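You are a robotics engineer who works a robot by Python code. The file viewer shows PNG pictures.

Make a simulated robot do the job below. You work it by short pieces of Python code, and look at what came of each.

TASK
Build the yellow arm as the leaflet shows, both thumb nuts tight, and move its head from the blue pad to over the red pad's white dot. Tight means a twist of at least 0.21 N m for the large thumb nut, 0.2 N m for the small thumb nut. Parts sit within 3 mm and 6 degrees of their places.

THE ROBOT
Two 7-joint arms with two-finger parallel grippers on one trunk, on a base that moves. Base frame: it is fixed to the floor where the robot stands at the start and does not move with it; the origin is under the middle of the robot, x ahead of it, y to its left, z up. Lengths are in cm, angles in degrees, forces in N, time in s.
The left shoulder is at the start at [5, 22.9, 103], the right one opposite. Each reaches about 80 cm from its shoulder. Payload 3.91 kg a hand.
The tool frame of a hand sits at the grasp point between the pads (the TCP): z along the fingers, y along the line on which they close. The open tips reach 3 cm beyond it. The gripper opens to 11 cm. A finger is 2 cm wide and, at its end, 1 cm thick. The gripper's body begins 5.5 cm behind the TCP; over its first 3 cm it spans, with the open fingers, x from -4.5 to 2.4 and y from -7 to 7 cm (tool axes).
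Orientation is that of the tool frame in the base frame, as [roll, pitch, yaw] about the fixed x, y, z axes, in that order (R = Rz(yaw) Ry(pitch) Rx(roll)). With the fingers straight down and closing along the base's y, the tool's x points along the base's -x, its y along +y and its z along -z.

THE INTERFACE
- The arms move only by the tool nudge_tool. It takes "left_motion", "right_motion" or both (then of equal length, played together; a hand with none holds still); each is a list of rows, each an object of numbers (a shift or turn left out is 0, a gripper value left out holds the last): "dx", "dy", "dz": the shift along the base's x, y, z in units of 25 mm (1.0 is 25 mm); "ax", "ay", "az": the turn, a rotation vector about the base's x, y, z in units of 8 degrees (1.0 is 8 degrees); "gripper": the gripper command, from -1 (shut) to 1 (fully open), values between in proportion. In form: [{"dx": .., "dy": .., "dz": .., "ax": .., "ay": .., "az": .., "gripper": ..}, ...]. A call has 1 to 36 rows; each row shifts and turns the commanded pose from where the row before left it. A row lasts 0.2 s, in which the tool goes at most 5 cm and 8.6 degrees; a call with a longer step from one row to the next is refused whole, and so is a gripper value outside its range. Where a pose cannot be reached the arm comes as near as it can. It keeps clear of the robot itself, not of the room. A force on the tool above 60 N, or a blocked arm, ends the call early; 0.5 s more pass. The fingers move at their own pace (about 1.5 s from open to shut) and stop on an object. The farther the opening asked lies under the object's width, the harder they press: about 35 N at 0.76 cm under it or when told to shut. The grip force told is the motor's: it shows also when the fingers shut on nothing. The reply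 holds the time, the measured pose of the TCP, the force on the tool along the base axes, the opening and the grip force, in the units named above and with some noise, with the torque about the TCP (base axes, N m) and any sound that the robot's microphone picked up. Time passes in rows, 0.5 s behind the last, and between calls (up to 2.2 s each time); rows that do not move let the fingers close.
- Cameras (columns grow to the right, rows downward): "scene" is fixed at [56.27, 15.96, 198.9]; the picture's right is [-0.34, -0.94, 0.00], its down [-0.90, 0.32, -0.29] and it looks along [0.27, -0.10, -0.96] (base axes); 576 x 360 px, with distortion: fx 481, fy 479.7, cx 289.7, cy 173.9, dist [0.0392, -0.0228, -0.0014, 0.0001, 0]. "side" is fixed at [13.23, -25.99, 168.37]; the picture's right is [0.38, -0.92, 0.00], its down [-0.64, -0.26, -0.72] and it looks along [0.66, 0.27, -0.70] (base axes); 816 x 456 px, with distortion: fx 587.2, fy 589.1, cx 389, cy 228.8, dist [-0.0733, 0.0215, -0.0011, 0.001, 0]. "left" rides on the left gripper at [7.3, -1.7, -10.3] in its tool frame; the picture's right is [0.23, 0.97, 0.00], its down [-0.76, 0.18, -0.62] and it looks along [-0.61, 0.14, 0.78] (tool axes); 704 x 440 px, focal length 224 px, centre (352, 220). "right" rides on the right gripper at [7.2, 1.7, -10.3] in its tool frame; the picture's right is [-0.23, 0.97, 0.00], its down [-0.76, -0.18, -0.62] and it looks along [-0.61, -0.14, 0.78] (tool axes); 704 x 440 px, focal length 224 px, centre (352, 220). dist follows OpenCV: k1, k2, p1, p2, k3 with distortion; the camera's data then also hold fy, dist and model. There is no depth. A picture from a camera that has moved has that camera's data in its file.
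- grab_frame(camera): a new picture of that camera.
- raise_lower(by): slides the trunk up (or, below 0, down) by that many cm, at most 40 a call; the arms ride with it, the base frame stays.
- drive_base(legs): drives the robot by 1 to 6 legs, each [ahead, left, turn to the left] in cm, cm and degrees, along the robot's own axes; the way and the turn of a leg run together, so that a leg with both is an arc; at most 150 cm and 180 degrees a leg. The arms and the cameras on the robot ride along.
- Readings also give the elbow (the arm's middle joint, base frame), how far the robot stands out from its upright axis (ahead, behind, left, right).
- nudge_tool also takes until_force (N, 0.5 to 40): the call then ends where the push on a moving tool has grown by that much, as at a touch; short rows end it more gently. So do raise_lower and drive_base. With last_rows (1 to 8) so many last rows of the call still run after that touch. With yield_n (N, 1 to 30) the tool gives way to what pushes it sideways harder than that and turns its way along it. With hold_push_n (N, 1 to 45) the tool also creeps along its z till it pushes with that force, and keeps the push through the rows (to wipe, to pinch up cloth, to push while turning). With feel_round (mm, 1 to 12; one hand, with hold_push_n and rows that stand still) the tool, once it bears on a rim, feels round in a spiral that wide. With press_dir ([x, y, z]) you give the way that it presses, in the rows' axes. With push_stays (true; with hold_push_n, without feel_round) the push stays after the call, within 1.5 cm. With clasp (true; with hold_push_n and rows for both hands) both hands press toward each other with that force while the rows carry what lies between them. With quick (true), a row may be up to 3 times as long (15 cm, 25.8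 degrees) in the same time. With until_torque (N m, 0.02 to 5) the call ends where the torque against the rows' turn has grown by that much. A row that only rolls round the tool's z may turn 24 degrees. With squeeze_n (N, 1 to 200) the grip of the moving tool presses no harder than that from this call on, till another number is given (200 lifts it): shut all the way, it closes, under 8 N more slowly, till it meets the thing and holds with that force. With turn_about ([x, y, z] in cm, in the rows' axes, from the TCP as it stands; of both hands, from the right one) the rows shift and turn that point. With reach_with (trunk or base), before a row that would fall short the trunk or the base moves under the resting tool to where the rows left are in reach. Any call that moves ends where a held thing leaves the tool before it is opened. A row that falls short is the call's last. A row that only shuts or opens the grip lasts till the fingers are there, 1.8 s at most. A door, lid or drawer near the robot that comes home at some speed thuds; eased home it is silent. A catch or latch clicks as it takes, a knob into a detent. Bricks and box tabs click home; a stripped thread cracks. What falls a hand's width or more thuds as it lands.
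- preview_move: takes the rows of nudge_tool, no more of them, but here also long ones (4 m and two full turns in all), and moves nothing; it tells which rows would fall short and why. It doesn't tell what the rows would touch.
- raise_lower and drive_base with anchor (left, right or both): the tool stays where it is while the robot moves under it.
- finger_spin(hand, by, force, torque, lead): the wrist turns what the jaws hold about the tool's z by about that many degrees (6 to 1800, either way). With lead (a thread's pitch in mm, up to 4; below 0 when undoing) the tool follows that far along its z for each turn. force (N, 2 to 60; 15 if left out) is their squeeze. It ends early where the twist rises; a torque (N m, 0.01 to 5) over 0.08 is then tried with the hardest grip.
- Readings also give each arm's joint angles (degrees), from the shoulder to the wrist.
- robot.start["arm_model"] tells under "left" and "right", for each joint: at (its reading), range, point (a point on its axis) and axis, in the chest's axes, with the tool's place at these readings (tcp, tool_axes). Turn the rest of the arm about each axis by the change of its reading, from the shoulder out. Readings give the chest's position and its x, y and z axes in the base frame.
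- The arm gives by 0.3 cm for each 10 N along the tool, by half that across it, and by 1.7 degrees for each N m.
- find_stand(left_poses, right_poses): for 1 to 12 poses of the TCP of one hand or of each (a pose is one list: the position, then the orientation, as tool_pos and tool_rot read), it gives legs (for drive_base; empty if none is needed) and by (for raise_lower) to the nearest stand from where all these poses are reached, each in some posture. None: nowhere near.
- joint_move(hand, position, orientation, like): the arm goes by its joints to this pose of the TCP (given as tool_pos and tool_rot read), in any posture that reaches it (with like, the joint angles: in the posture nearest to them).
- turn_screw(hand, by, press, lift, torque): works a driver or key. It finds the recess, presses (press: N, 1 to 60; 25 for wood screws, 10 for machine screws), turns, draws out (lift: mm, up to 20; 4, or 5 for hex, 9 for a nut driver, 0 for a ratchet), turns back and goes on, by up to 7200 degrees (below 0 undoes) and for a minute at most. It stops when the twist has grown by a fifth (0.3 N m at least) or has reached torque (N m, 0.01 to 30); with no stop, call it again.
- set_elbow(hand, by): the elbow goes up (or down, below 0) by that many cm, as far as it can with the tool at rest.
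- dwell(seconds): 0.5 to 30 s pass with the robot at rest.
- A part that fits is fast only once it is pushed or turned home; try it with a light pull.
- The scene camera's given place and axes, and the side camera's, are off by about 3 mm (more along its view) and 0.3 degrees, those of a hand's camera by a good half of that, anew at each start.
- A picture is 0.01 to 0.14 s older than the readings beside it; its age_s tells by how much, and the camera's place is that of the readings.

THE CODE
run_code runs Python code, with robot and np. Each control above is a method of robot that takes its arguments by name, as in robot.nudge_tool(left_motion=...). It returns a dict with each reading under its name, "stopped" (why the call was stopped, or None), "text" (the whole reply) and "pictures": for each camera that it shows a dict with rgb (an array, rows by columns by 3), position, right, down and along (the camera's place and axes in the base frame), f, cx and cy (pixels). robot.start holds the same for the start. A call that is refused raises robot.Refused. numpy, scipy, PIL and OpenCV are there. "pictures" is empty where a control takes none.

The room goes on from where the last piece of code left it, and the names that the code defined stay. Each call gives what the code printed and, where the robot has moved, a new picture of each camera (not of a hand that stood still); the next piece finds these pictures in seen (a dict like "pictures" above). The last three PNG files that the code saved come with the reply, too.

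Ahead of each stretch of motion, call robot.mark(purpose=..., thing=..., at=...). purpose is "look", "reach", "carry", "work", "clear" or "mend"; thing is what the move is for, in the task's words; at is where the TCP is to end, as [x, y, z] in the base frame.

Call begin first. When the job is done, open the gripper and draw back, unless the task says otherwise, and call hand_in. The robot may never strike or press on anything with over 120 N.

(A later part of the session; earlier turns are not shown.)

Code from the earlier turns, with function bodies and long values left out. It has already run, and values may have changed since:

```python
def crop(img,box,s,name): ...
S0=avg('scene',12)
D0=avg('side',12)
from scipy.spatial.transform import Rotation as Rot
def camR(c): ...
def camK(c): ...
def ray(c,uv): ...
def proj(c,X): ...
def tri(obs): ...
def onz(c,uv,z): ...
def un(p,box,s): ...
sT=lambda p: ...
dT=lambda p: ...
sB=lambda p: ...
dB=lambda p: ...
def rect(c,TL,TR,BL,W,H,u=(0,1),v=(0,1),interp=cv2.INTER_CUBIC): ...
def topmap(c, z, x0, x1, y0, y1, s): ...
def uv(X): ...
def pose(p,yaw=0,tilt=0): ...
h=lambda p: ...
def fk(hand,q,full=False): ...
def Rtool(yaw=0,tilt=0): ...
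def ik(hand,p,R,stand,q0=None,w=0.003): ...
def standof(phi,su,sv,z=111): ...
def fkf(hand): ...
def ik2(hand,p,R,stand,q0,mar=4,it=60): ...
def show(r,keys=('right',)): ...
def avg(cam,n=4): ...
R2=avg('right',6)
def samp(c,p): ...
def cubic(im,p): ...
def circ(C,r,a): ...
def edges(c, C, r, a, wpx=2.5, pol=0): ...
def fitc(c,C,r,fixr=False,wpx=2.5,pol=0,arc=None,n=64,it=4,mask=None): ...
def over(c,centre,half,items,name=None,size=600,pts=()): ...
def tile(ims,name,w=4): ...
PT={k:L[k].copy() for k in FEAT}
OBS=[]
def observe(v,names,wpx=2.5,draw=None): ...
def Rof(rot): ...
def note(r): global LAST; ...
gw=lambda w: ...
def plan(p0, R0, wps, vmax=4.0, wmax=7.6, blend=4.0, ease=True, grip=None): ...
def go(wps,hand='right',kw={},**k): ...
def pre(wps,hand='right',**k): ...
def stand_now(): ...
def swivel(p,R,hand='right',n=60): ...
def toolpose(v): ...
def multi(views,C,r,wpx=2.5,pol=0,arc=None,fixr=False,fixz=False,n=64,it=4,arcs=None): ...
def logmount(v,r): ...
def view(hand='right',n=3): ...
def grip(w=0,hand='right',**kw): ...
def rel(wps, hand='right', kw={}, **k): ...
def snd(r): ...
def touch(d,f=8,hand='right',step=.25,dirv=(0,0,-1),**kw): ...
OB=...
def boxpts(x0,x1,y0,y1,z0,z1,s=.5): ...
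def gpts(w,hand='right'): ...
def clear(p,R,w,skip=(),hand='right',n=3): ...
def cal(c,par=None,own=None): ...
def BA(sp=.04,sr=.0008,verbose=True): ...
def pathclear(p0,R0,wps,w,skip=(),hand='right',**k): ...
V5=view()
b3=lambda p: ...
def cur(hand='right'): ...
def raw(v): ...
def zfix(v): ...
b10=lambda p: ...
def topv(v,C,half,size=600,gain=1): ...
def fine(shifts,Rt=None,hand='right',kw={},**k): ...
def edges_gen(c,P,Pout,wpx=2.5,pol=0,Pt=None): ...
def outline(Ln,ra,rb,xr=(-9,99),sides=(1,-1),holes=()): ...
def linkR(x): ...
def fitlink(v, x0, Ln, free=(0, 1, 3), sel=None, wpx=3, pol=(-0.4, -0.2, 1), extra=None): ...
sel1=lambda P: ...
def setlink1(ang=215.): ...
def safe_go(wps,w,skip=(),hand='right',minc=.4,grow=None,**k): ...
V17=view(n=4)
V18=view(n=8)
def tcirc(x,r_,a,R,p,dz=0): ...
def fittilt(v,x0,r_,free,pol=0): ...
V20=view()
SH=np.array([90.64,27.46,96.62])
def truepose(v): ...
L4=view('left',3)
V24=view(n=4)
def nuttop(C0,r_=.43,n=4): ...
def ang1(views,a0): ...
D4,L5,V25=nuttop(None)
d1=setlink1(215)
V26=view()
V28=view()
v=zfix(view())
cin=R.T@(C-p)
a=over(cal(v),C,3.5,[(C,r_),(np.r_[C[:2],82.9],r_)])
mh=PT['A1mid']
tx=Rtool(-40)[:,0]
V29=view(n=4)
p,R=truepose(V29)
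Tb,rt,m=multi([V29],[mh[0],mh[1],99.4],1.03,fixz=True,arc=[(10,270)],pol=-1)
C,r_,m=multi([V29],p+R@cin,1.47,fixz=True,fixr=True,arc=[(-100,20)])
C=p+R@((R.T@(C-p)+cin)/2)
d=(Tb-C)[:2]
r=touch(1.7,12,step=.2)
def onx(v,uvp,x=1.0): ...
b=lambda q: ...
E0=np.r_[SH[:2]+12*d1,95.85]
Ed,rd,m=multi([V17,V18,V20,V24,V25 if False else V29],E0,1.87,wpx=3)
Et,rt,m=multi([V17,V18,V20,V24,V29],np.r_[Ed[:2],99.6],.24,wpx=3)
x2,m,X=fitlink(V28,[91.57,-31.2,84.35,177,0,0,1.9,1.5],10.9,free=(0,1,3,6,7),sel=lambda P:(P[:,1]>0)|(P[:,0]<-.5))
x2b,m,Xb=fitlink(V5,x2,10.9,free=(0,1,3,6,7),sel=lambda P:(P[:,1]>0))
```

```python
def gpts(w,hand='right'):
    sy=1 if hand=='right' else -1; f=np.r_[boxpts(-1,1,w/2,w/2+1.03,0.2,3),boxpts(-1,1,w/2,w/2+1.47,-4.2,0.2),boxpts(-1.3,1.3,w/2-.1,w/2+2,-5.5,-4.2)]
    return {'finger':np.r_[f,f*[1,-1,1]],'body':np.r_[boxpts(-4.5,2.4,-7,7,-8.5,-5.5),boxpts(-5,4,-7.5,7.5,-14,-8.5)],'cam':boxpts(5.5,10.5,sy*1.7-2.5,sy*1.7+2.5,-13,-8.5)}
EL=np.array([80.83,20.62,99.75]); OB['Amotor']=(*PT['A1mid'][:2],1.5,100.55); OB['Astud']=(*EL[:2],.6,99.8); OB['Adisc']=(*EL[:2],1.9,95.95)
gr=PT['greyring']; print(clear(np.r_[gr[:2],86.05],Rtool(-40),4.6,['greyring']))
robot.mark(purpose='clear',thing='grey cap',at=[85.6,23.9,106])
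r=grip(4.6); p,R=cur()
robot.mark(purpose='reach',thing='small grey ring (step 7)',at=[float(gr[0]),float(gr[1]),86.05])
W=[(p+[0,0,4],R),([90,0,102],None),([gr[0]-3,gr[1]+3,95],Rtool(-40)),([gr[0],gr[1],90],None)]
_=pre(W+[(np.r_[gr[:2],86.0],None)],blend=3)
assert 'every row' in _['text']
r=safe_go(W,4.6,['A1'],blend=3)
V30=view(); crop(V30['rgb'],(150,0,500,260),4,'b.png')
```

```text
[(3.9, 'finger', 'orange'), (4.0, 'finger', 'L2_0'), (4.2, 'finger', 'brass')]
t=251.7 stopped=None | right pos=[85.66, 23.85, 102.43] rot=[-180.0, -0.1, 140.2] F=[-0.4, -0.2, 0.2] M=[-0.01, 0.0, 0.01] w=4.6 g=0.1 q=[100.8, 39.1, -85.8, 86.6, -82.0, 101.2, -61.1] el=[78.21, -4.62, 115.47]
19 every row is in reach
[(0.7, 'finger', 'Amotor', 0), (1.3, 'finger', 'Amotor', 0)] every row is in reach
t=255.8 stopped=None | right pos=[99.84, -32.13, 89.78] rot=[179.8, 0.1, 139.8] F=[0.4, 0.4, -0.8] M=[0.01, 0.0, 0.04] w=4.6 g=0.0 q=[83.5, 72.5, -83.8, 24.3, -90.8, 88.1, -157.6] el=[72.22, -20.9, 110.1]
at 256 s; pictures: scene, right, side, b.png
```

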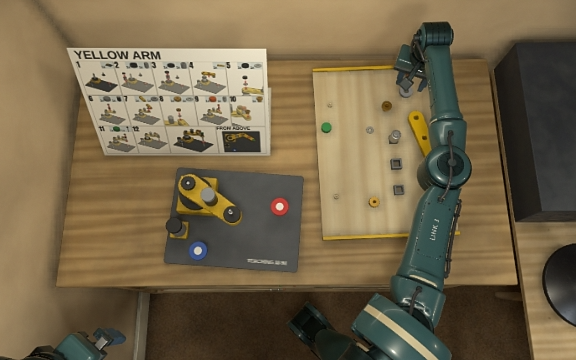

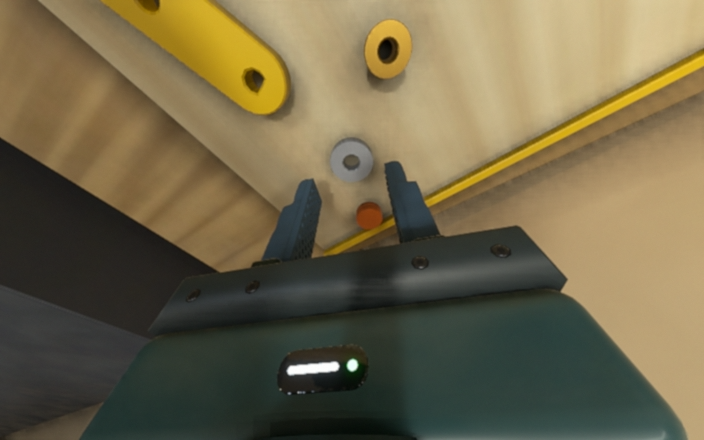

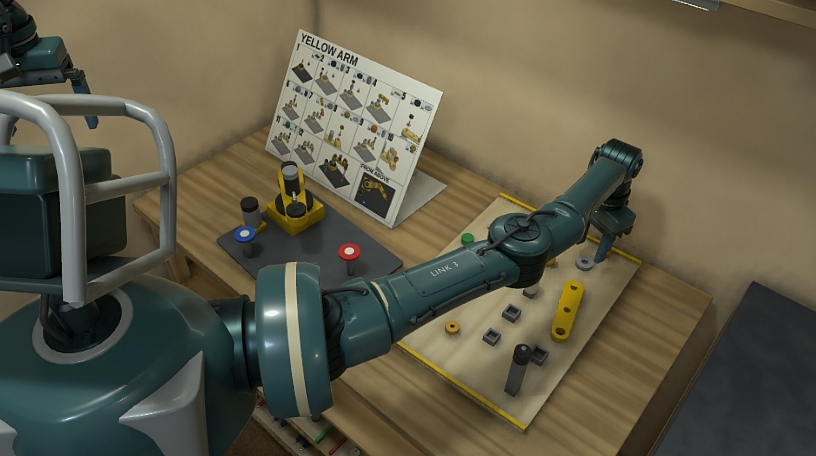

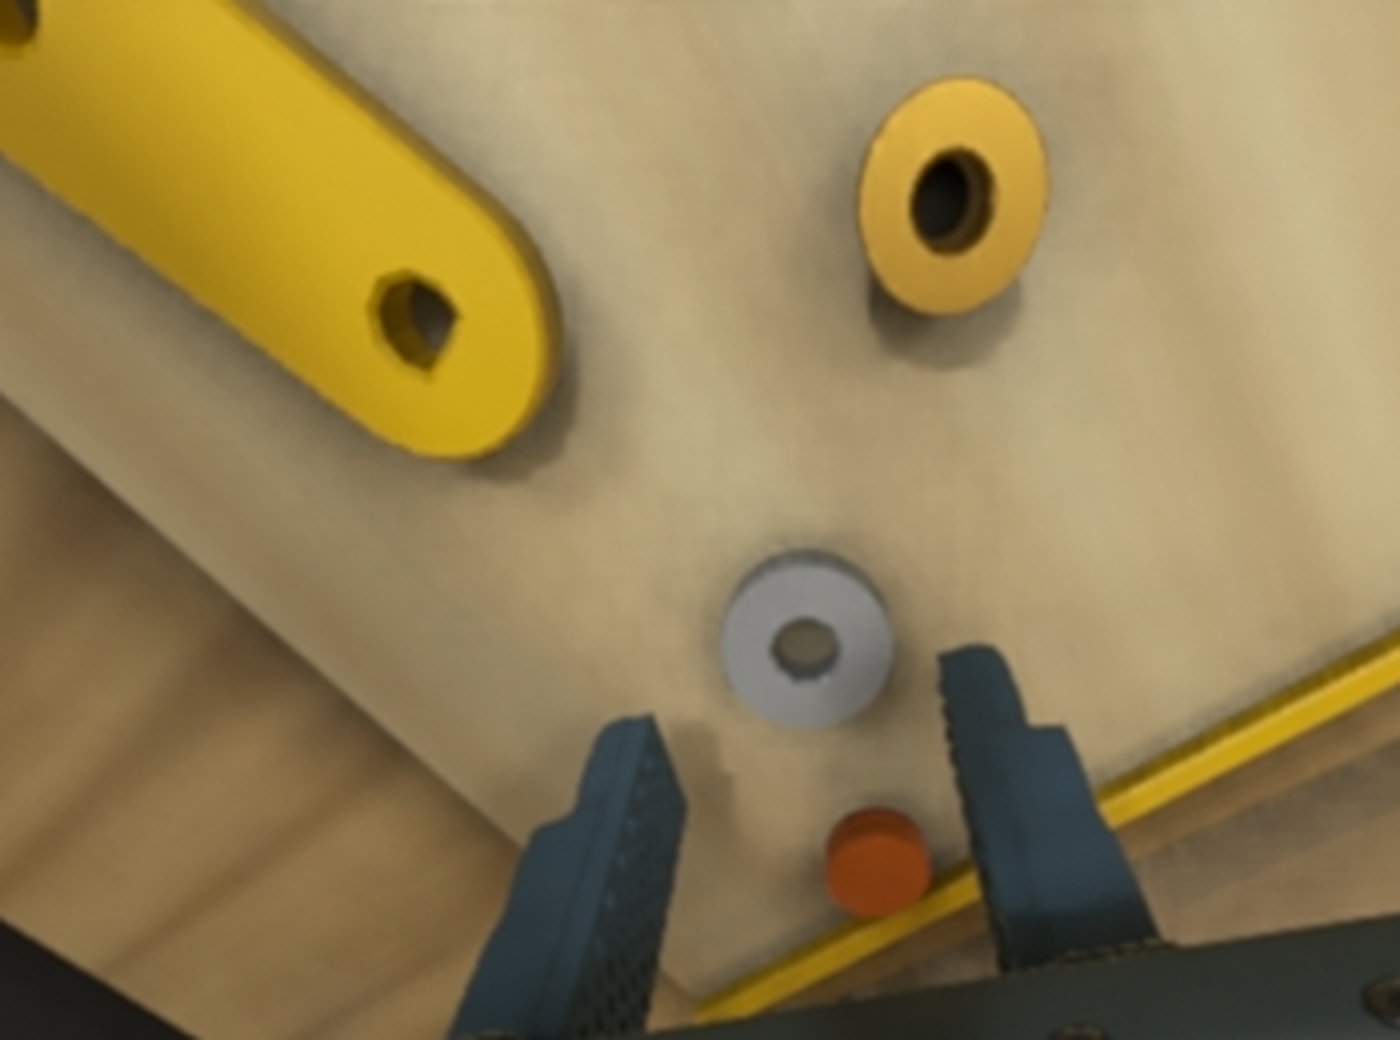

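```python
v=zfix(V30); p,R=toolpose(v); C,r_,m=multi([v],PT['greyring'],1.66,fixz=True,wpx=3); Ch,rh,m=multi([v],PT['greyring'],.63,fixz=True,wpx=3); print(p,C,r_,Ch,rh)
r=rel([np.r_[((C+Ch)/2-p)[:2],86.05-p[2]]],vmax=2.5); r=grip(0)
v=zfix(view()); p,R=toolpose(v); C,r_,m=multi([v],C,r_,fixz=True,wpx=3); Ch,rh,m=multi([v],C,.63,fixz=True); gin=R.T@((C+Ch)/2-p); print(gin,R.T@(Ch-p),r_,rh)
a=over(cal(v),C,3.5,[(C,r_),(Ch,rh)]); rring=r_
assert 3.0<r['right_width']<3.5
del OB['greyring']
robot.mark(purpose='carry',thing='small grey ring onto the elbow stud',at=[80.8,20.6,99.1])
p,R=cur(); tx=Rtool(-145)[:,0]
r=safe_go([(p+[-1,.5,7],R),([86,2,103],None),(np.r_[EL[:2],104.2]-1.6*tx,Rtool(-145))],3.3,blend=4)
V31=view(n=4); b=over(cal(V31),EL,4,[(EL,.25),(EL-[0,0,3.8],1.85)]); tile([a,b],'a.png')
```

```text
[ 99.77 -32.1   89.76] [ 99.75 -31.98  83.75] 1.6684916989726548 [ 99.71 -31.96  83.75] 0.6527677353110367
t=256.9 stopped=None | right pos=[99.65, -32.1, 86.11] rot=[179.9, 0.1, 139.7] F=[-0.8, 0.8, -0.4] M=[0.01, -0.01, 0.0] w=4.6 g=0.1 q=[78.7, 72.2, -84.7, 24.5, -86.5, 84.4, -157.4] el=[71.51, -20.76, 107.69]
t=257.6 stopped=None | right pos=[99.66, -32.1, 86.12] rot=[179.9, 0.2, 139.7] F=[-0.2, -0.4, 0.1] M=[0.05, -0.01, 0.03] w=3.28 g=34.7 q=[78.7, 72.2, -84.7, 24.4, -86.5, 84.4, -157.5] el=[71.51, -20.76, 107.69]
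[-0.03  0.02  2.43] [0.   0.01 2.43] 1.6885569694277496 0.6555891577169125
[(1.4, 'finger', 'Astud', 16), (1.5, 'finger', 'Astud', 16)] every row is in reach
t=261.6 stopped=None | right pos=[79.37, 19.84, 104.1] rot=[179.5, -0.1, 35.3] F=[-0.7, 0.7, -0.2] M=[-0.03, -0.02, -0.02] w=3.27 g=34.8 q=[101.3, 47.1, -80.8, 104.6, -78.1, 105.2, 54.6] el=[77.4, -9.11, 114.99]
at 262 s; pictures: scene, right, side, a.png
```

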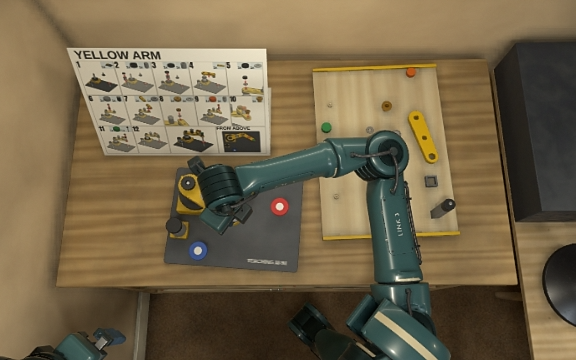

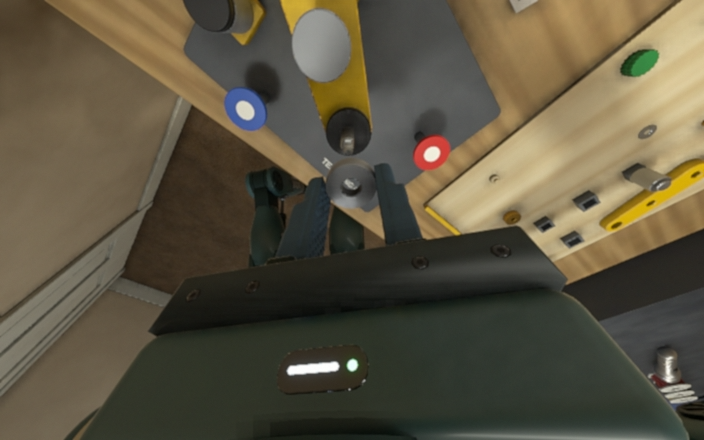

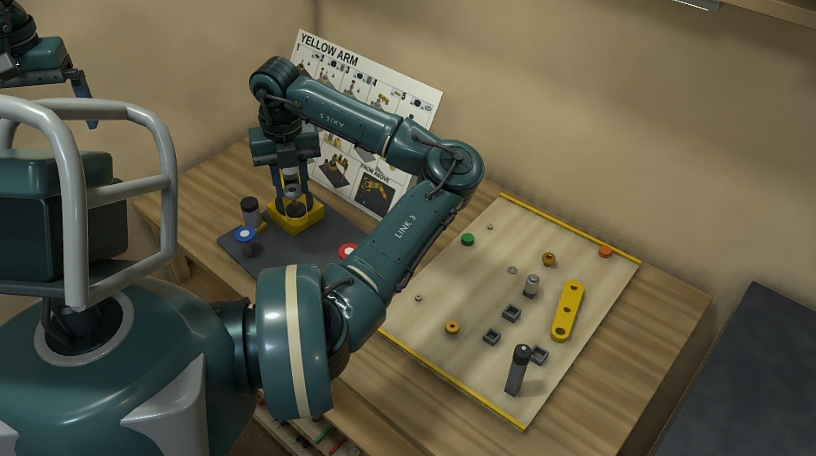

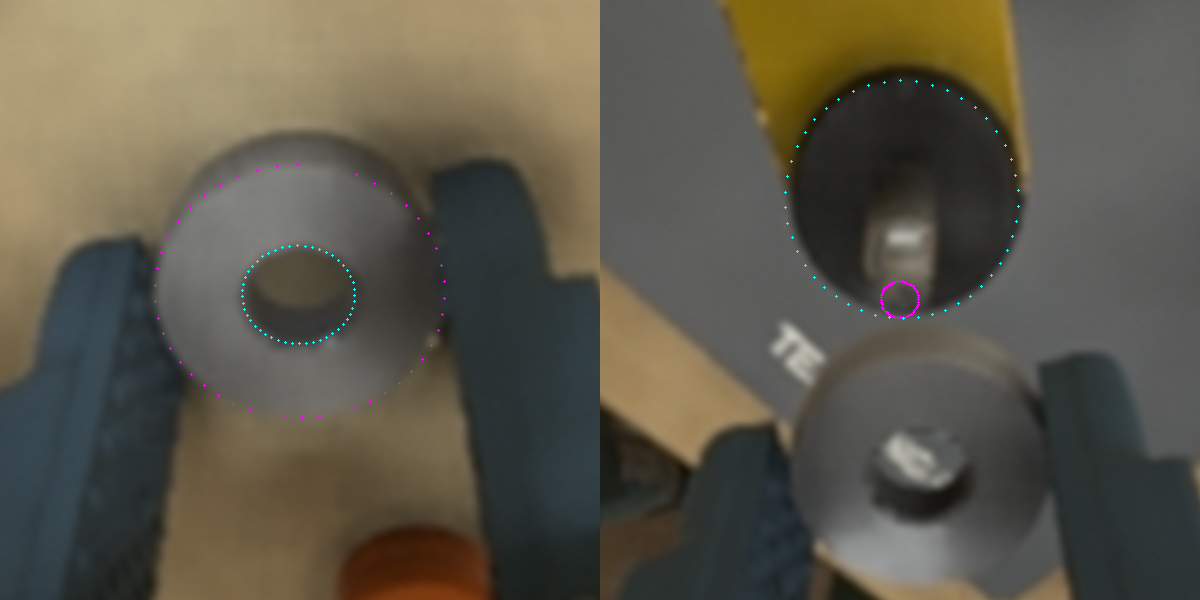

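```python
observe(V31,['red','blue'],wpx=3); _=BA(verbose=False); p,R=truepose(V31); print(p)
Ed,rd,m=multi([V31],[80.83,20.62,95.97],1.85,fixz=True,arc=[(110,330)]); print(Ed,rd,m)
print(multi([V31,V17,V18,V20,V24,V29],Ed,1.85,arcs=[[(120,320)],[(100,280)],[(100,280)],[(100,280)],[(90,270)],[(170,350)]]))
EL=np.r_[(Ed[:2]+[80.83,20.62])/2,99.75]
Ch,rh,m=multi([V31],p+R@gin,.65,fixz=True,fixr=True,arc=[(120,320)]); print(R.T@(Ch-p)); C=p+R@gin
d=(EL-C)[:2]; print(d)
r=rel([np.r_[d,-.7],np.r_[d,98.85+3.25-p[2]]],vmax=1.5,blend=.4,kw=dict(until_force=4))
def relocate(names=('red','blue'),n=4,hand='right'):
    v=view(hand,n); k=len(OBS); observe(v,list(names),wpx=3); _=BA(verbose=False); print('landmarks',[o[1] for o in OBS[k:]]); return (v,)+truepose(v)
V32,p,R=relocate(); C=p+R@gin; print(C,EL-C)
over(cal(V32),C,2.5,[(C,.65),(EL,.25),(np.r_[EL[:2],98.4],.55)],'a.png',700)
```

```text
[ 79.38  19.85 104.16]
[80.86 20.6  95.97] 1.8544181760521243 0.04919817682163549
(array([80.83, 20.6 , 95.98]), np.float64(1.8457751972729826), 0.18039175945252472)
[-0.08  0.01  2.43]
[1.47 0.8 ]
t=263.4 stopped=None | right pos=[80.91, 20.59, 102.11] rot=[179.6, 0.0, 35.0] F=[-0.6, 0.6, 0.3] M=[0.01, 0.0, 0.06] w=3.27 g=35.1 q=[98.9, 46.2, -82.0, 101.7, -81.1, 103.1, 52.3] el=[77.48, -8.43, 114.24]
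landmarks ['red', 'blue']
[80.95 20.56 99.66] [-0.11  0.05  0.09]
at 263 s; pictures: scene, right, side, a.png
```

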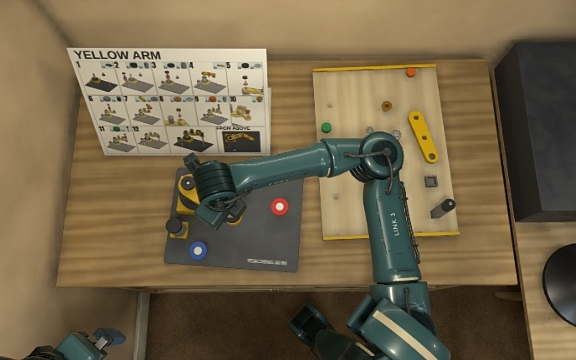

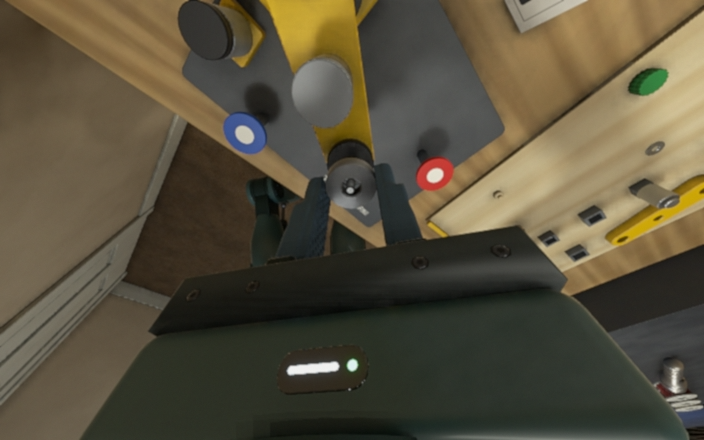

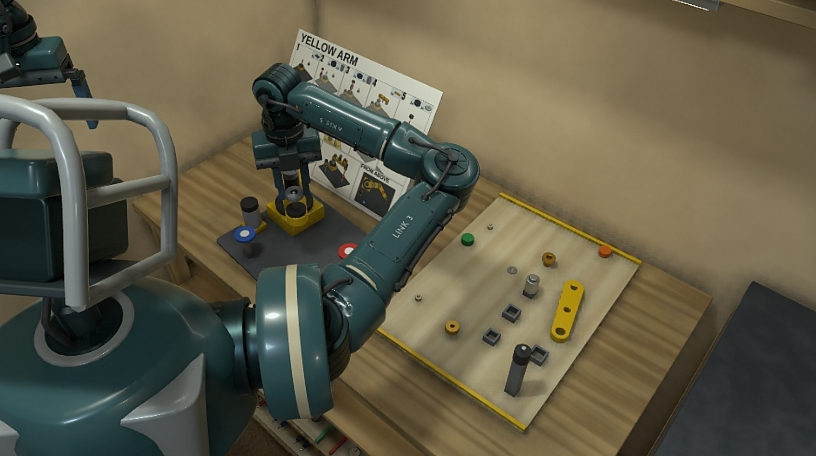

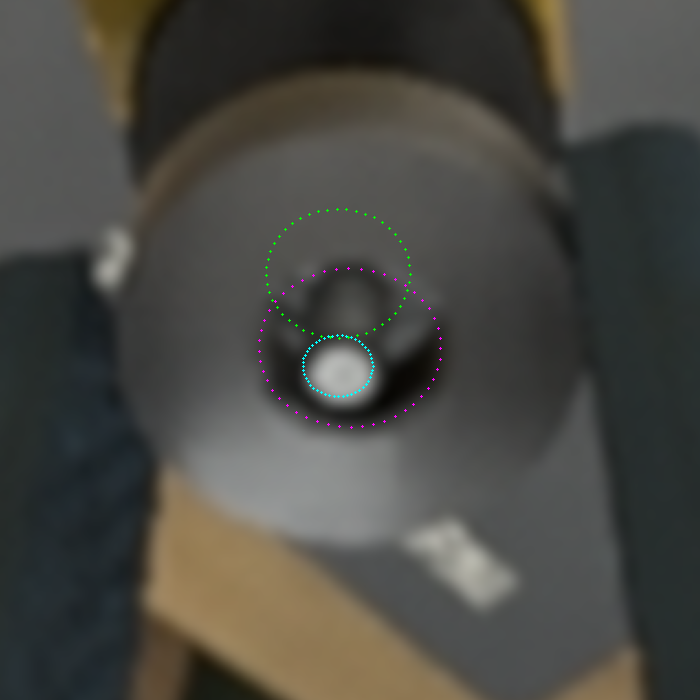

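```python
r=note(robot.nudge_tool(right_motion=[dict(dx=-.12/2.5,dy=.04/2.5,dz=-.1/2.5)]+[dict(dz=-.3/2.5)]*11,until_force=5)); show(r); snd(r)
V33=view(n=4); crop(V33['rgb'],(280,120,420,240),6,'a.png')
```

```text
t=266.4 stopped=stopped in row 12 (right hand): the force on the tool changed by as much as was asked; the commanded pose now lies on the row's line, as far along as the tool got | right pos=[80.83, 20.58, 99.23] rot=[179.6, 0.0, 35.0] F=[-1.0, -0.5, 1.1] M=[0.03, 0.02, 0.0] w=3.27 g=35.8 q=[95.9, 46.9, -83.1, 103.6, -83.6, 100.2, 52.8] el=[77.35, -8.58, 112.49]
   >> stopped in row 12 (right hand): the force on the tool changed by as much as was asked; the commanded pose now lies on the row's line, as far along as the tool got
at 266 s; pictures: scene, right, side, a.png
```

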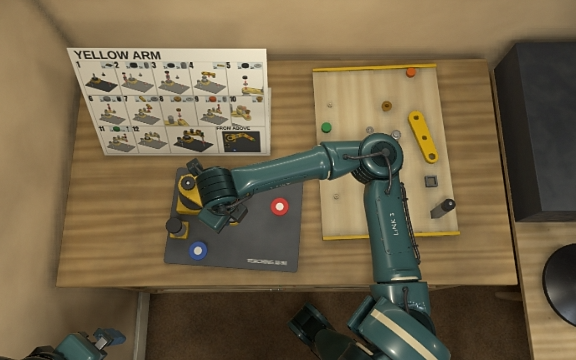

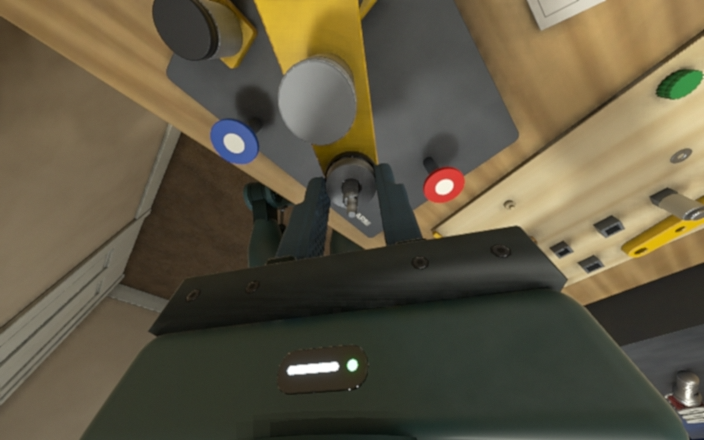

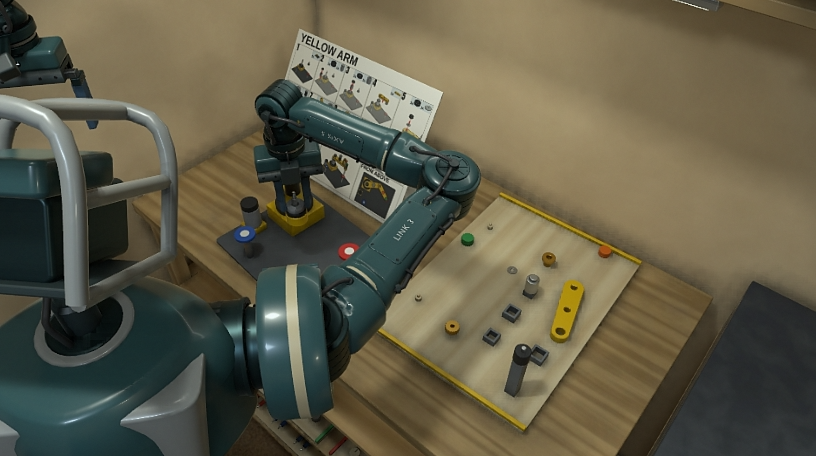

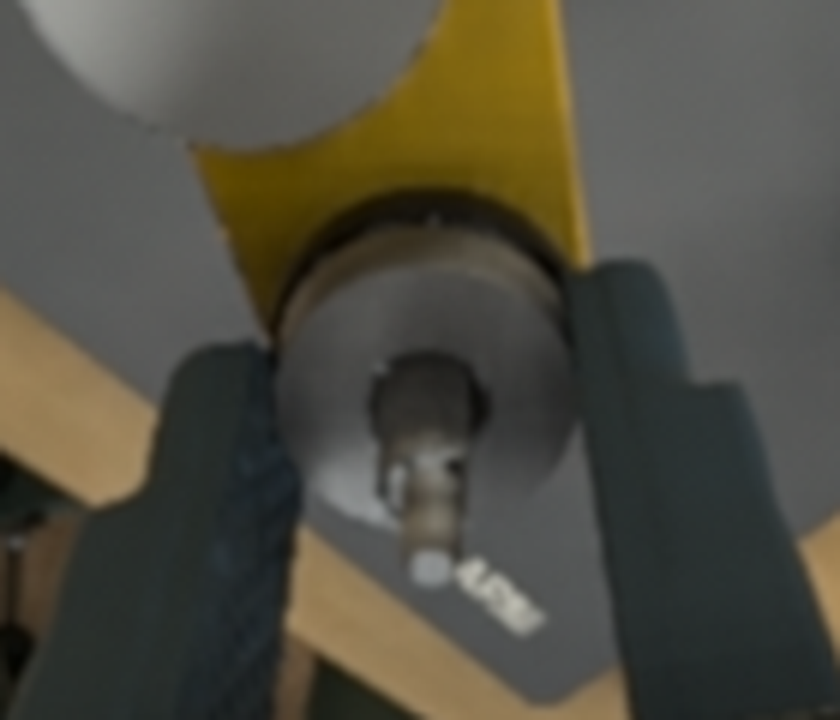

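```python
OB['Aring']=(*EL[:2],1.7,96.85)
h2=np.array([91.62,-31.17,84.35]); dv2=PT['L2end']-h2; a2=np.degrees(np.arctan2(dv2[1],dv2[0])); print(a2,np.linalg.norm(dv2)); dv2/=np.linalg.norm(dv2); G2=h2+1.0*dv2
print(clear(np.r_[G2[:2],86.05],Rtool(a2-360),5.2,['L2_']))
robot.mark(purpose='clear',thing='small grey ring',at=[80.8,20.6,104.5])
r=grip(5.0); p,R=cur()
robot.mark(purpose='reach',thing='short yellow link (step 7)',at=[float(G2[0]),float(G2[1]),86.05])
W=[(p+[0,0,6.5],R),([85,0,103],None),([G2[0]-1,G2[1]+3,96],Rtool(a2-360)),([G2[0],G2[1],90.5],None)]
r=safe_go(W,5.0,['A1','Adisc','Aring'],blend=3)
V34=view(); v=zfix(V34); p,R=toolpose(v)
x2,m,X=fitlink(v,[*h2,a2,0,0,1.95,1.5],10.95,free=(0,1,3,6,7),sel=lambda P:(P[:,0]>-.3)&(P[:,0]<7)|(P[:,0]<-1.2)); print(x2,m,p)
over(cal(v),x2[:3]+2*dv2,7,[X,(x2[:3],.6),(PT['L2mid'],.58)],'a.png',900)
```

```text
177.25003379704202 10.936688662172534
[(2.5, 'finger', 'smmotor'), (4.0, 'body', 'smmotor'), (4.5, 'finger', 'brass')]
t=267.1 stopped=None | right pos=[80.83, 20.58, 99.23] rot=[179.6, 0.0, 35.0] F=[0.4, 0.0, 0.1] M=[0.04, 0.0, 0.0] w=4.97 g=0.0 q=[95.9, 46.9, -83.1, 103.6, -83.6, 100.2, 52.8] el=[77.35, -8.58, 112.49]
[(1.6, 'finger', 'Astud', 1), (1.9, 'finger', 'Astud', 0)] every row is in reach
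t=271.1 stopped=None | right pos=[90.67, -30.9, 90.66] rot=[180.0, 0.1, -2.6] F=[-0.4, -0.3, -0.4] M=[0.0, 0.03, 0.0] w=4.97 g=0.1 q=[87.3, 98.8, -88.6, 69.8, -89.2, 89.2, 4.0] el=[60.75, -29.89, 110.17]
[ 91.71 -31.17  84.35 177.35   0.     0.     1.94   1.66] 0.1495561593038801 [ 90.75 -31.02  90.62]
at 271 s; pictures: scene, right, side, a.png
```

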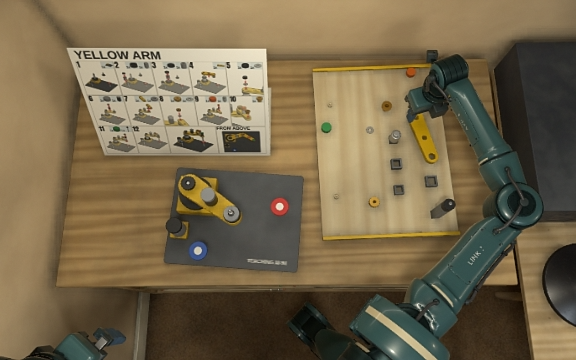

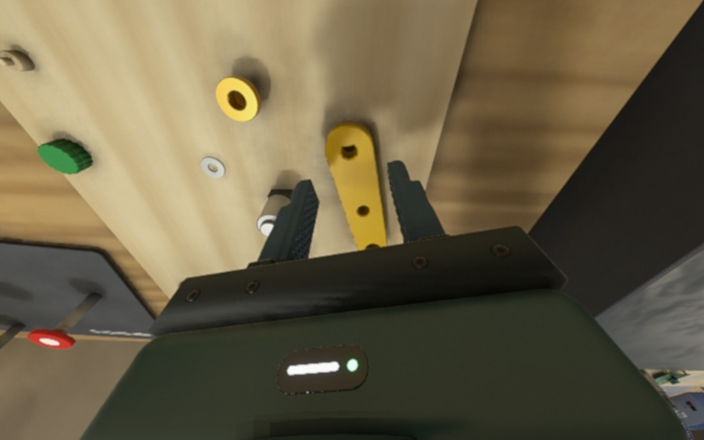

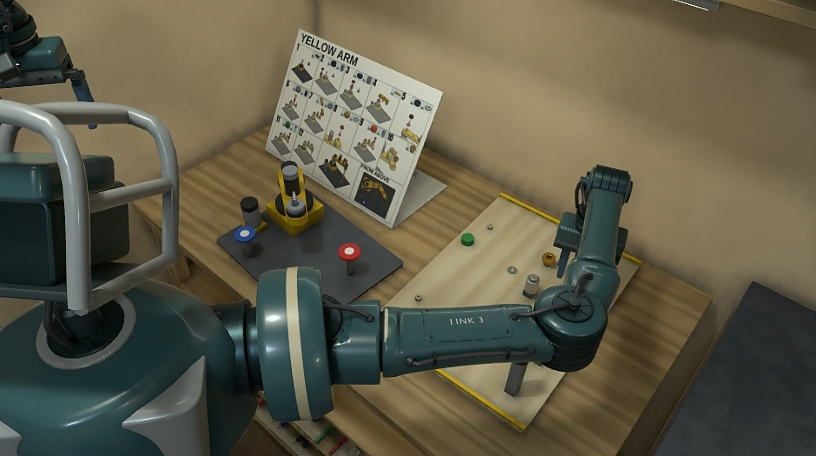

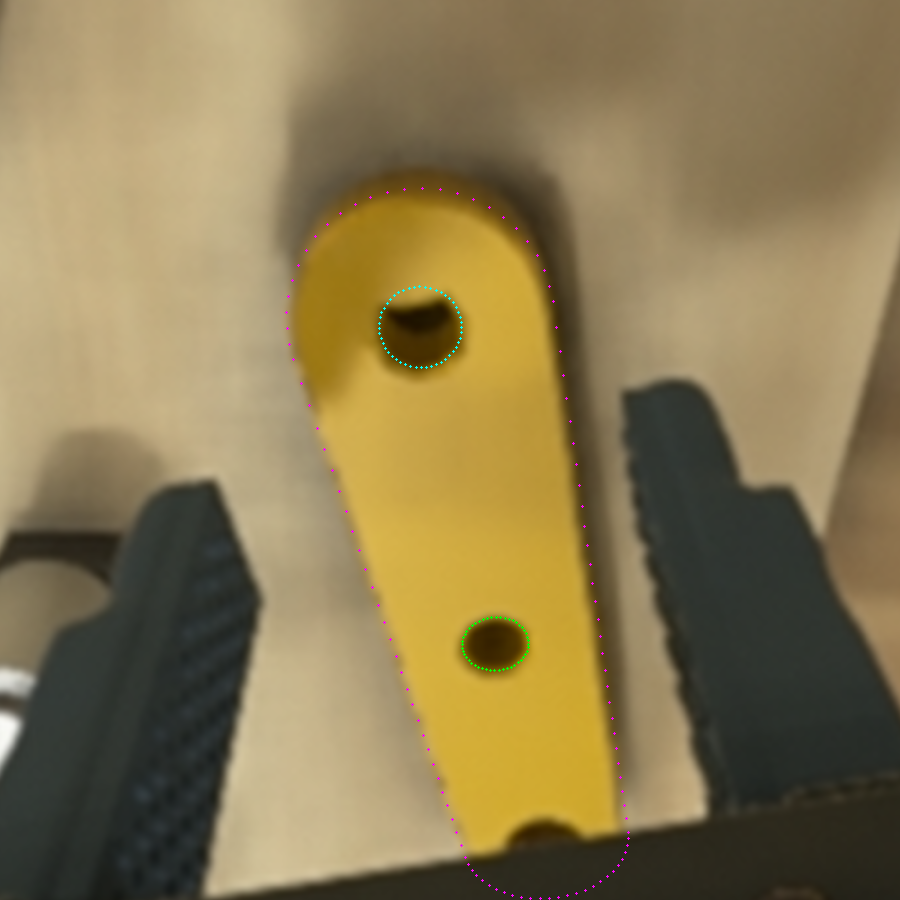

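```python
xx,m,X=fitlink(V30,[*h2,a2,0,0,1.9,1.55],10.95,free=(0,1,3,6,7),sel=lambda P:(P[:,0]<5),pol=0,wpx=2); print('V30',xx,m)
a=over(cal(V30),xx[:3],3,[X,(xx[:3],.6)],size=600)
x2,m,X=fitlink(v,np.r_[h2,a2,0,0,1.9,1.55],10.95,free=(0,1,3,6,7),sel=lambda P:(P[:,0]<8),pol=0,wpx=1.5); print('V34',x2,m)
print('hole arc',multi([v],x2[:3],.62,fixz=True,arc=[(75,280)]),multi([V30],xx[:3],.62,fixz=True,arc=[(75,280)]),'mid',multi([v],PT['L2mid'],.58,fixz=True))
b=over(cal(v),x2[:3],3,[X,(x2[:3],.6)],size=600)
g=x2[:3]+1.0*linkR(x2)[:,0]
r=rel([np.r_[(g-p)[:2],86.05-p[2]]],vmax=2.5); r=grip(0)
V35=view(); v=zfix(V35); p,R=toolpose(v); sel2=lambda P:(P[:,0]<-.6)|((P[:,0]>2.4)&(P[:,0]<5))
xg,m,X=fitlink(v,x2,10.95,free=(0,1,3),sel=sel2,pol=0,wpx=2); print(xg,m,R.T@(xg[:3]-p),Rot.from_matrix(R.T@linkR(xg)).as_euler('ZYX',degrees=True))
Ch,rh,m=multi([v],xg[:3],.62,fixz=True,arc=[(75,280)]); print(Ch,rh,R.T@(Ch-p))
c_=over(cal(v),xg[:3]+dv2,5,[X,(Ch,rh)],size=600); tile([a,b,c_],'a.png')
```

```text
V30 [ 91.7  -31.11  84.35 177.31   0.     0.     1.82   1.51] 0.0809505410536644
V34 [ 91.72 -31.12  84.35 177.37   0.     0.     1.87   1.58] 0.16029665522983505
hole arc (array([ 91.7 , -31.14,  84.35]), np.float64(0.6126067371284492), 0.10481456843477342) (array([ 91.74, -31.05,  84.35]), np.float64(0.5921129334649065), 0.07358362185414782) mid (array([ 85.87, -30.83,  84.36]), np.float64(0.5707543109409208), 0.10314884327777796)
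t=272.2 stopped=None | right pos=[90.49, -31.05, 85.88] rot=[180.0, 0.1, -2.6] F=[0.3, -0.3, 0.4] M=[-0.01, 0.05, 0.01] w=4.97 g=0.0 q=[83.1, 98.1, -94.5, 69.3, -85.1, 80.0, 3.6] el=[61.03, -29.76, 110.11]
t=273.0 stopped=None | right pos=[90.5, -31.03, 85.9] rot=[180.0, 0.1, -2.6] F=[0.0, 0.0, 0.0] M=[-0.01, 0.04, 0.03] w=3.66 g=34.3 q=[83.1, 98.1, -94.5, 69.3, -85.0, 80.0, 3.6] el=[61.03, -29.76, 110.11]
[ 91.73 -31.08  84.35 177.61   0.     0.     1.87   1.58] 0.1406339671009451 [1.1  0.03 1.55] [179.85  -0.2  179.96]
[ 91.74 -31.11  84.35] 0.6457040557777696 [1.12 0.06 1.55]
at 273 s; pictures: scene, right, side, a.png
```

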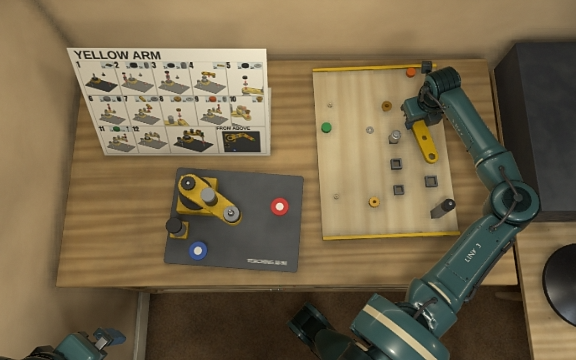

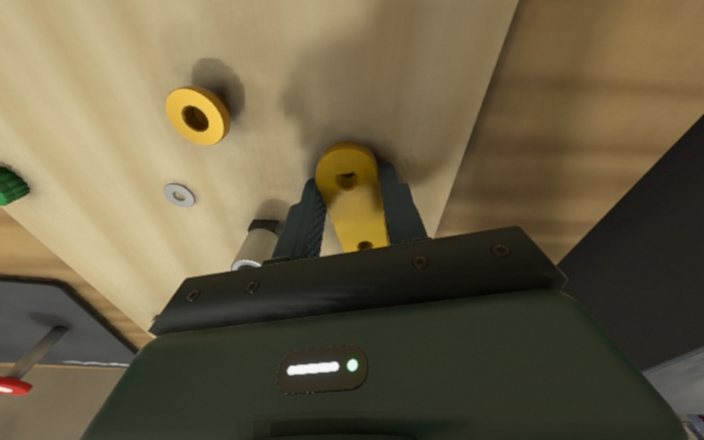

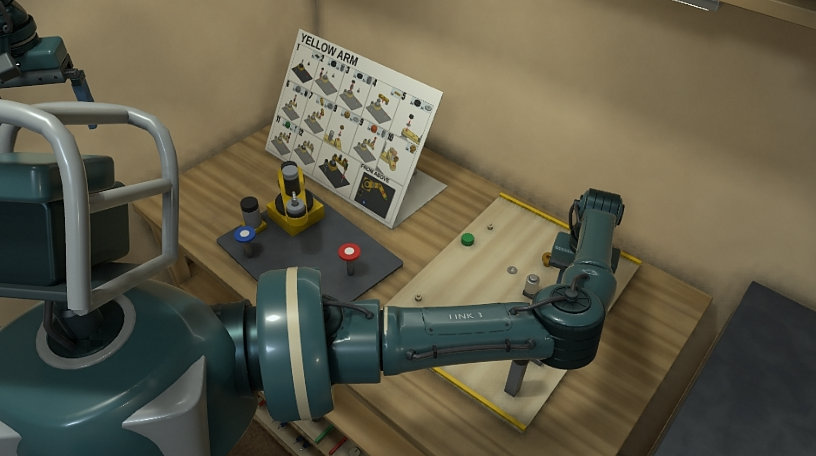

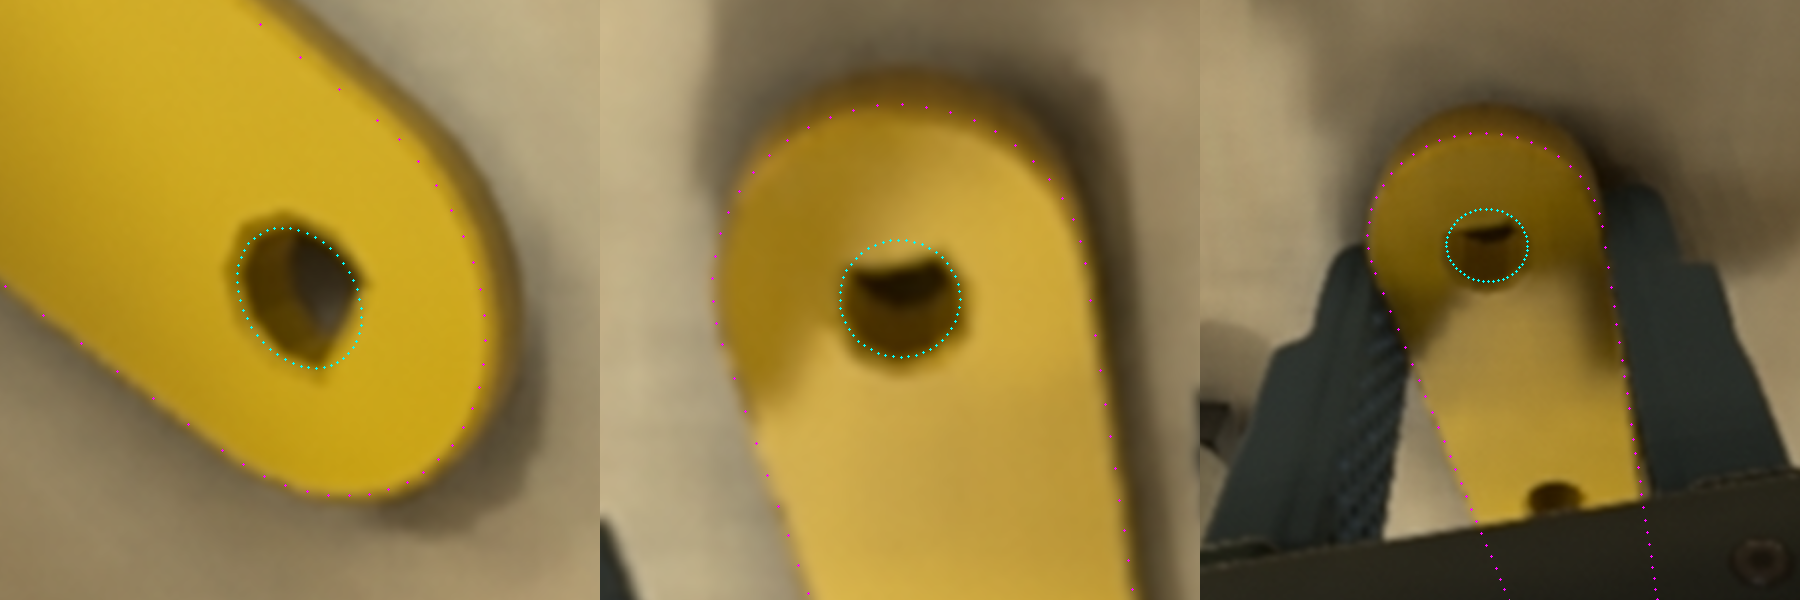

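```python
hin2=np.array([1.1,.04,1.55]); Rin2=R.T@linkR(xg); x2=xg.copy()
for k in [k for k in OB if k.startswith('L2')]: del OB[k]
robot.mark(purpose='carry',thing='short yellow link onto the elbow stud',at=[80.4,21.6,99.9])
p,R=cur(); Rt=Rot.from_euler('z',111,degrees=True).as_matrix()@Rin2.T; pt=np.r_[EL[:2],102.8]-Rt@(hin2+[2.2,0,0]); print(pt)
r=safe_go([(p+[0,.5,9],R),([85,-10,104],None),(pt+[2,-6,.7],Rt),(pt,None)],3.7,blend=4)
V36,p,R=relocate(n=8); crop(V36['rgb'],(290,90,410,260),7,'a.png')
tile([topv(V36,np.r_[EL[:2],98.4],1.2,600,1.3),topv(V24,np.r_[EL[:2],98.4],1.2,600,1.3)],'b.png')
```

```text
[ 79.71  23.7  104.36]
[(1.5, 'finger', 'Amotor', 16), (1.5, 'finger', 'Amotor', 17)] every row is in reach
t=277.0 stopped=None | right pos=[79.86, 23.7, 104.28] rot=[-179.9, -0.2, -69.5] F=[0.0, 0.0, -0.3] M=[-0.04, 0.02, -0.02] w=3.66 g=34.4 q=[106.3, 40.2, -87.3, 97.5, -76.0, 101.5, 158.8] el=[77.7, -5.62, 117.0]
landmarks []
at 277 s; pictures: scene, right, side, a.png, b.png
```

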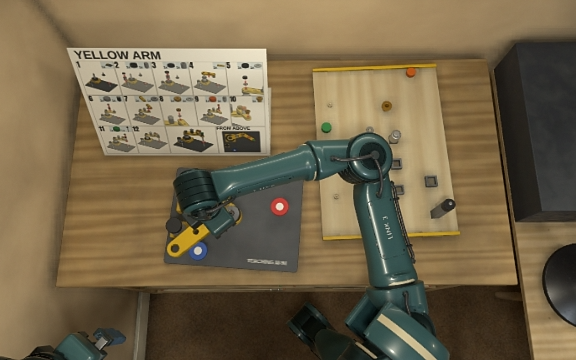

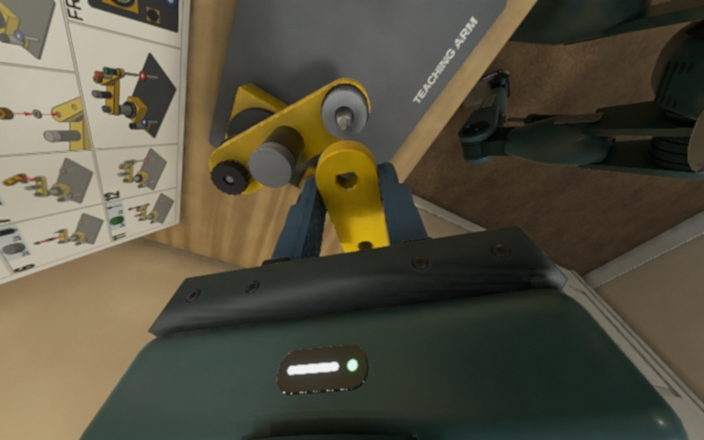

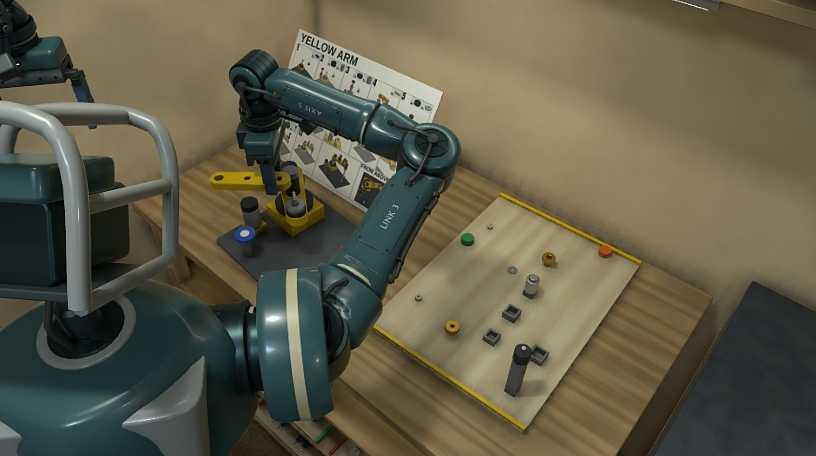

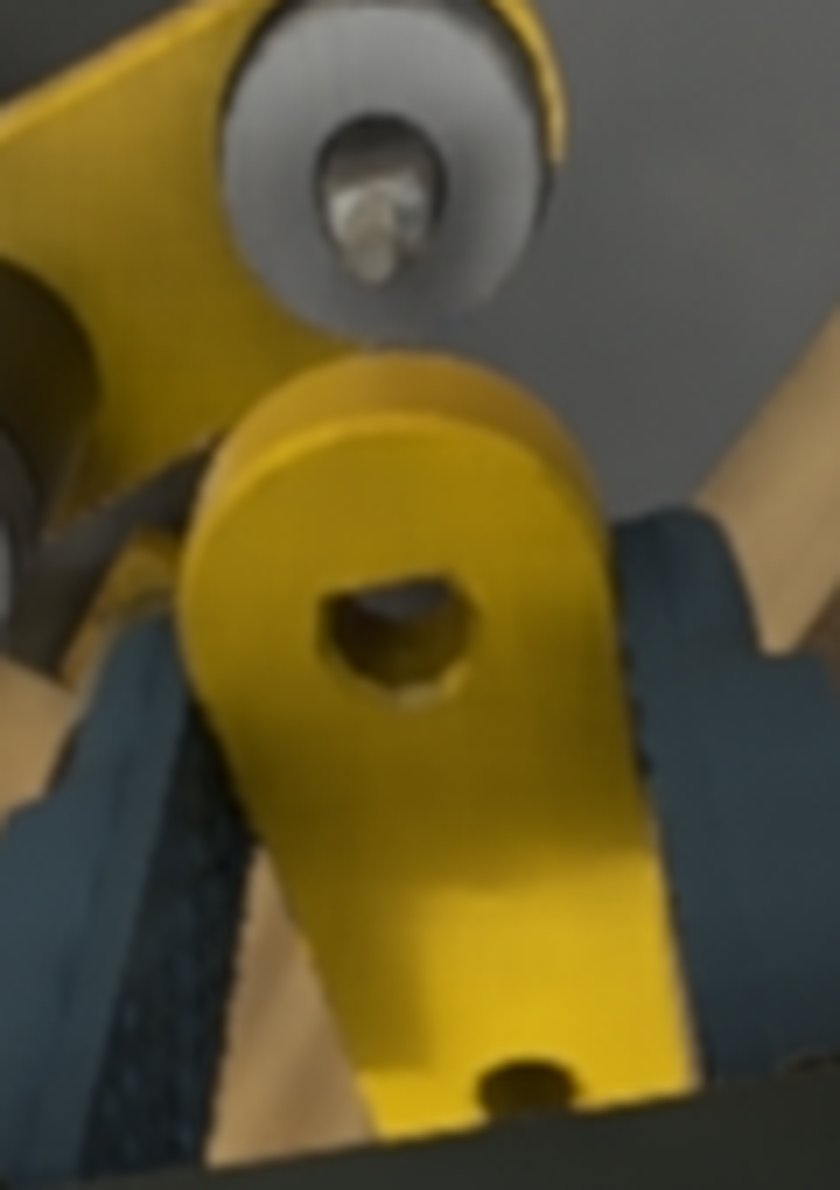

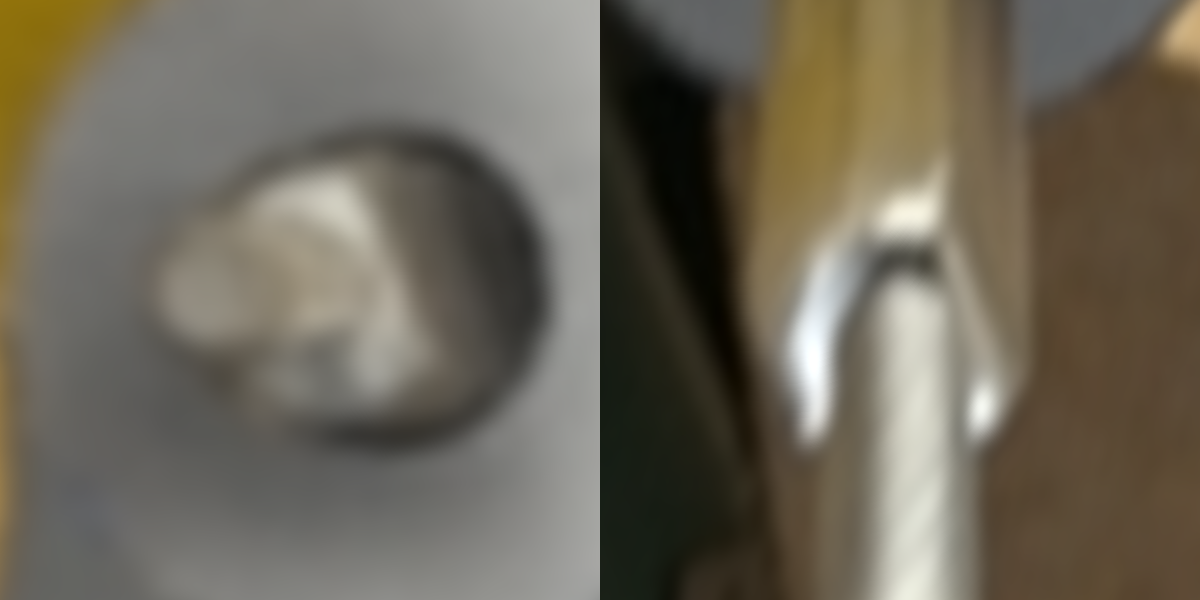

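```python
v=zfix(V36); p,R=toolpose(v); x0=np.r_[p+R@hin2,Rot.from_matrix(R@Rin2).as_euler('ZYX',degrees=True),1.85,1.55]
xh,m,X=fitlink(v,x0,11.0,free=(0,1,3),sel=sel2,pol=0,wpx=2); print(x0,xh,m,R.T@(xh[:3]-p))
Rg,rr,m=multi([v],np.r_[EL[:2],96.85],1.67,fixz=True,arc=[(180,400)]); print('ring',Rg,rr,m)
Tp,rt,m=multi([v],np.r_[EL[:2],99.8],.25,fixz=True,fixr=True,arc=[(40,180)],wpx=2); print('tip',Tp,rt,m)
print('elbow disc',multi([v],np.r_[EL[:2],95.97],1.85,fixz=True,fixr=True,arc=[(220,380)],wpx=2))
D5=avg('side',4); S5=avg('scene',4); L6=view('left',4)
e2=xh[:3]+11*linkR(xh)[:,0]; print(e2,multi([D5,S5,L6],e2,.82,fixr=True),multi([D0,S0,R2],PT['L2end'],.82,fixr=True))
tile([over(cal(v),xh[:3]+[0.5,-1,-1],4.5,[X,(Rg,rr),(Tp,rt),(xh[:3],.6)],size=560)]+[over(cal(q),e2,4,[X,(e2,.82)],size=560) for q in (D5,S5)],'a.png')
```

```text
[ 80.3   22.66 102.74 110.77   0.36  -0.28   1.85   1.55] [ 80.31  22.64 102.74 110.09   0.36  -0.28   1.85   1.55] 0.14886530150965052 [1.12 0.04 1.55]
ring [80.9  20.6  96.85] 1.6933936627010868 0.1304695478695525
tip [80.91 20.48 99.8 ] 0.24999270950342803 0.16538608995475235
elbow disc (array([80.75, 20.6 , 95.97]), np.float64(1.8500034544350652), 0.27905373274125517)
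[ 76.53  32.97 102.67] (array([ 76.4 ,  32.96, 102.8 ]), np.float64(0.8200389909044843), 0.23994297386656593) (array([ 80.7 , -30.63,  84.31]), np.float64(0.8199978720464043), 0.1428745445920797)
at 277 s; pictures: a.png
```

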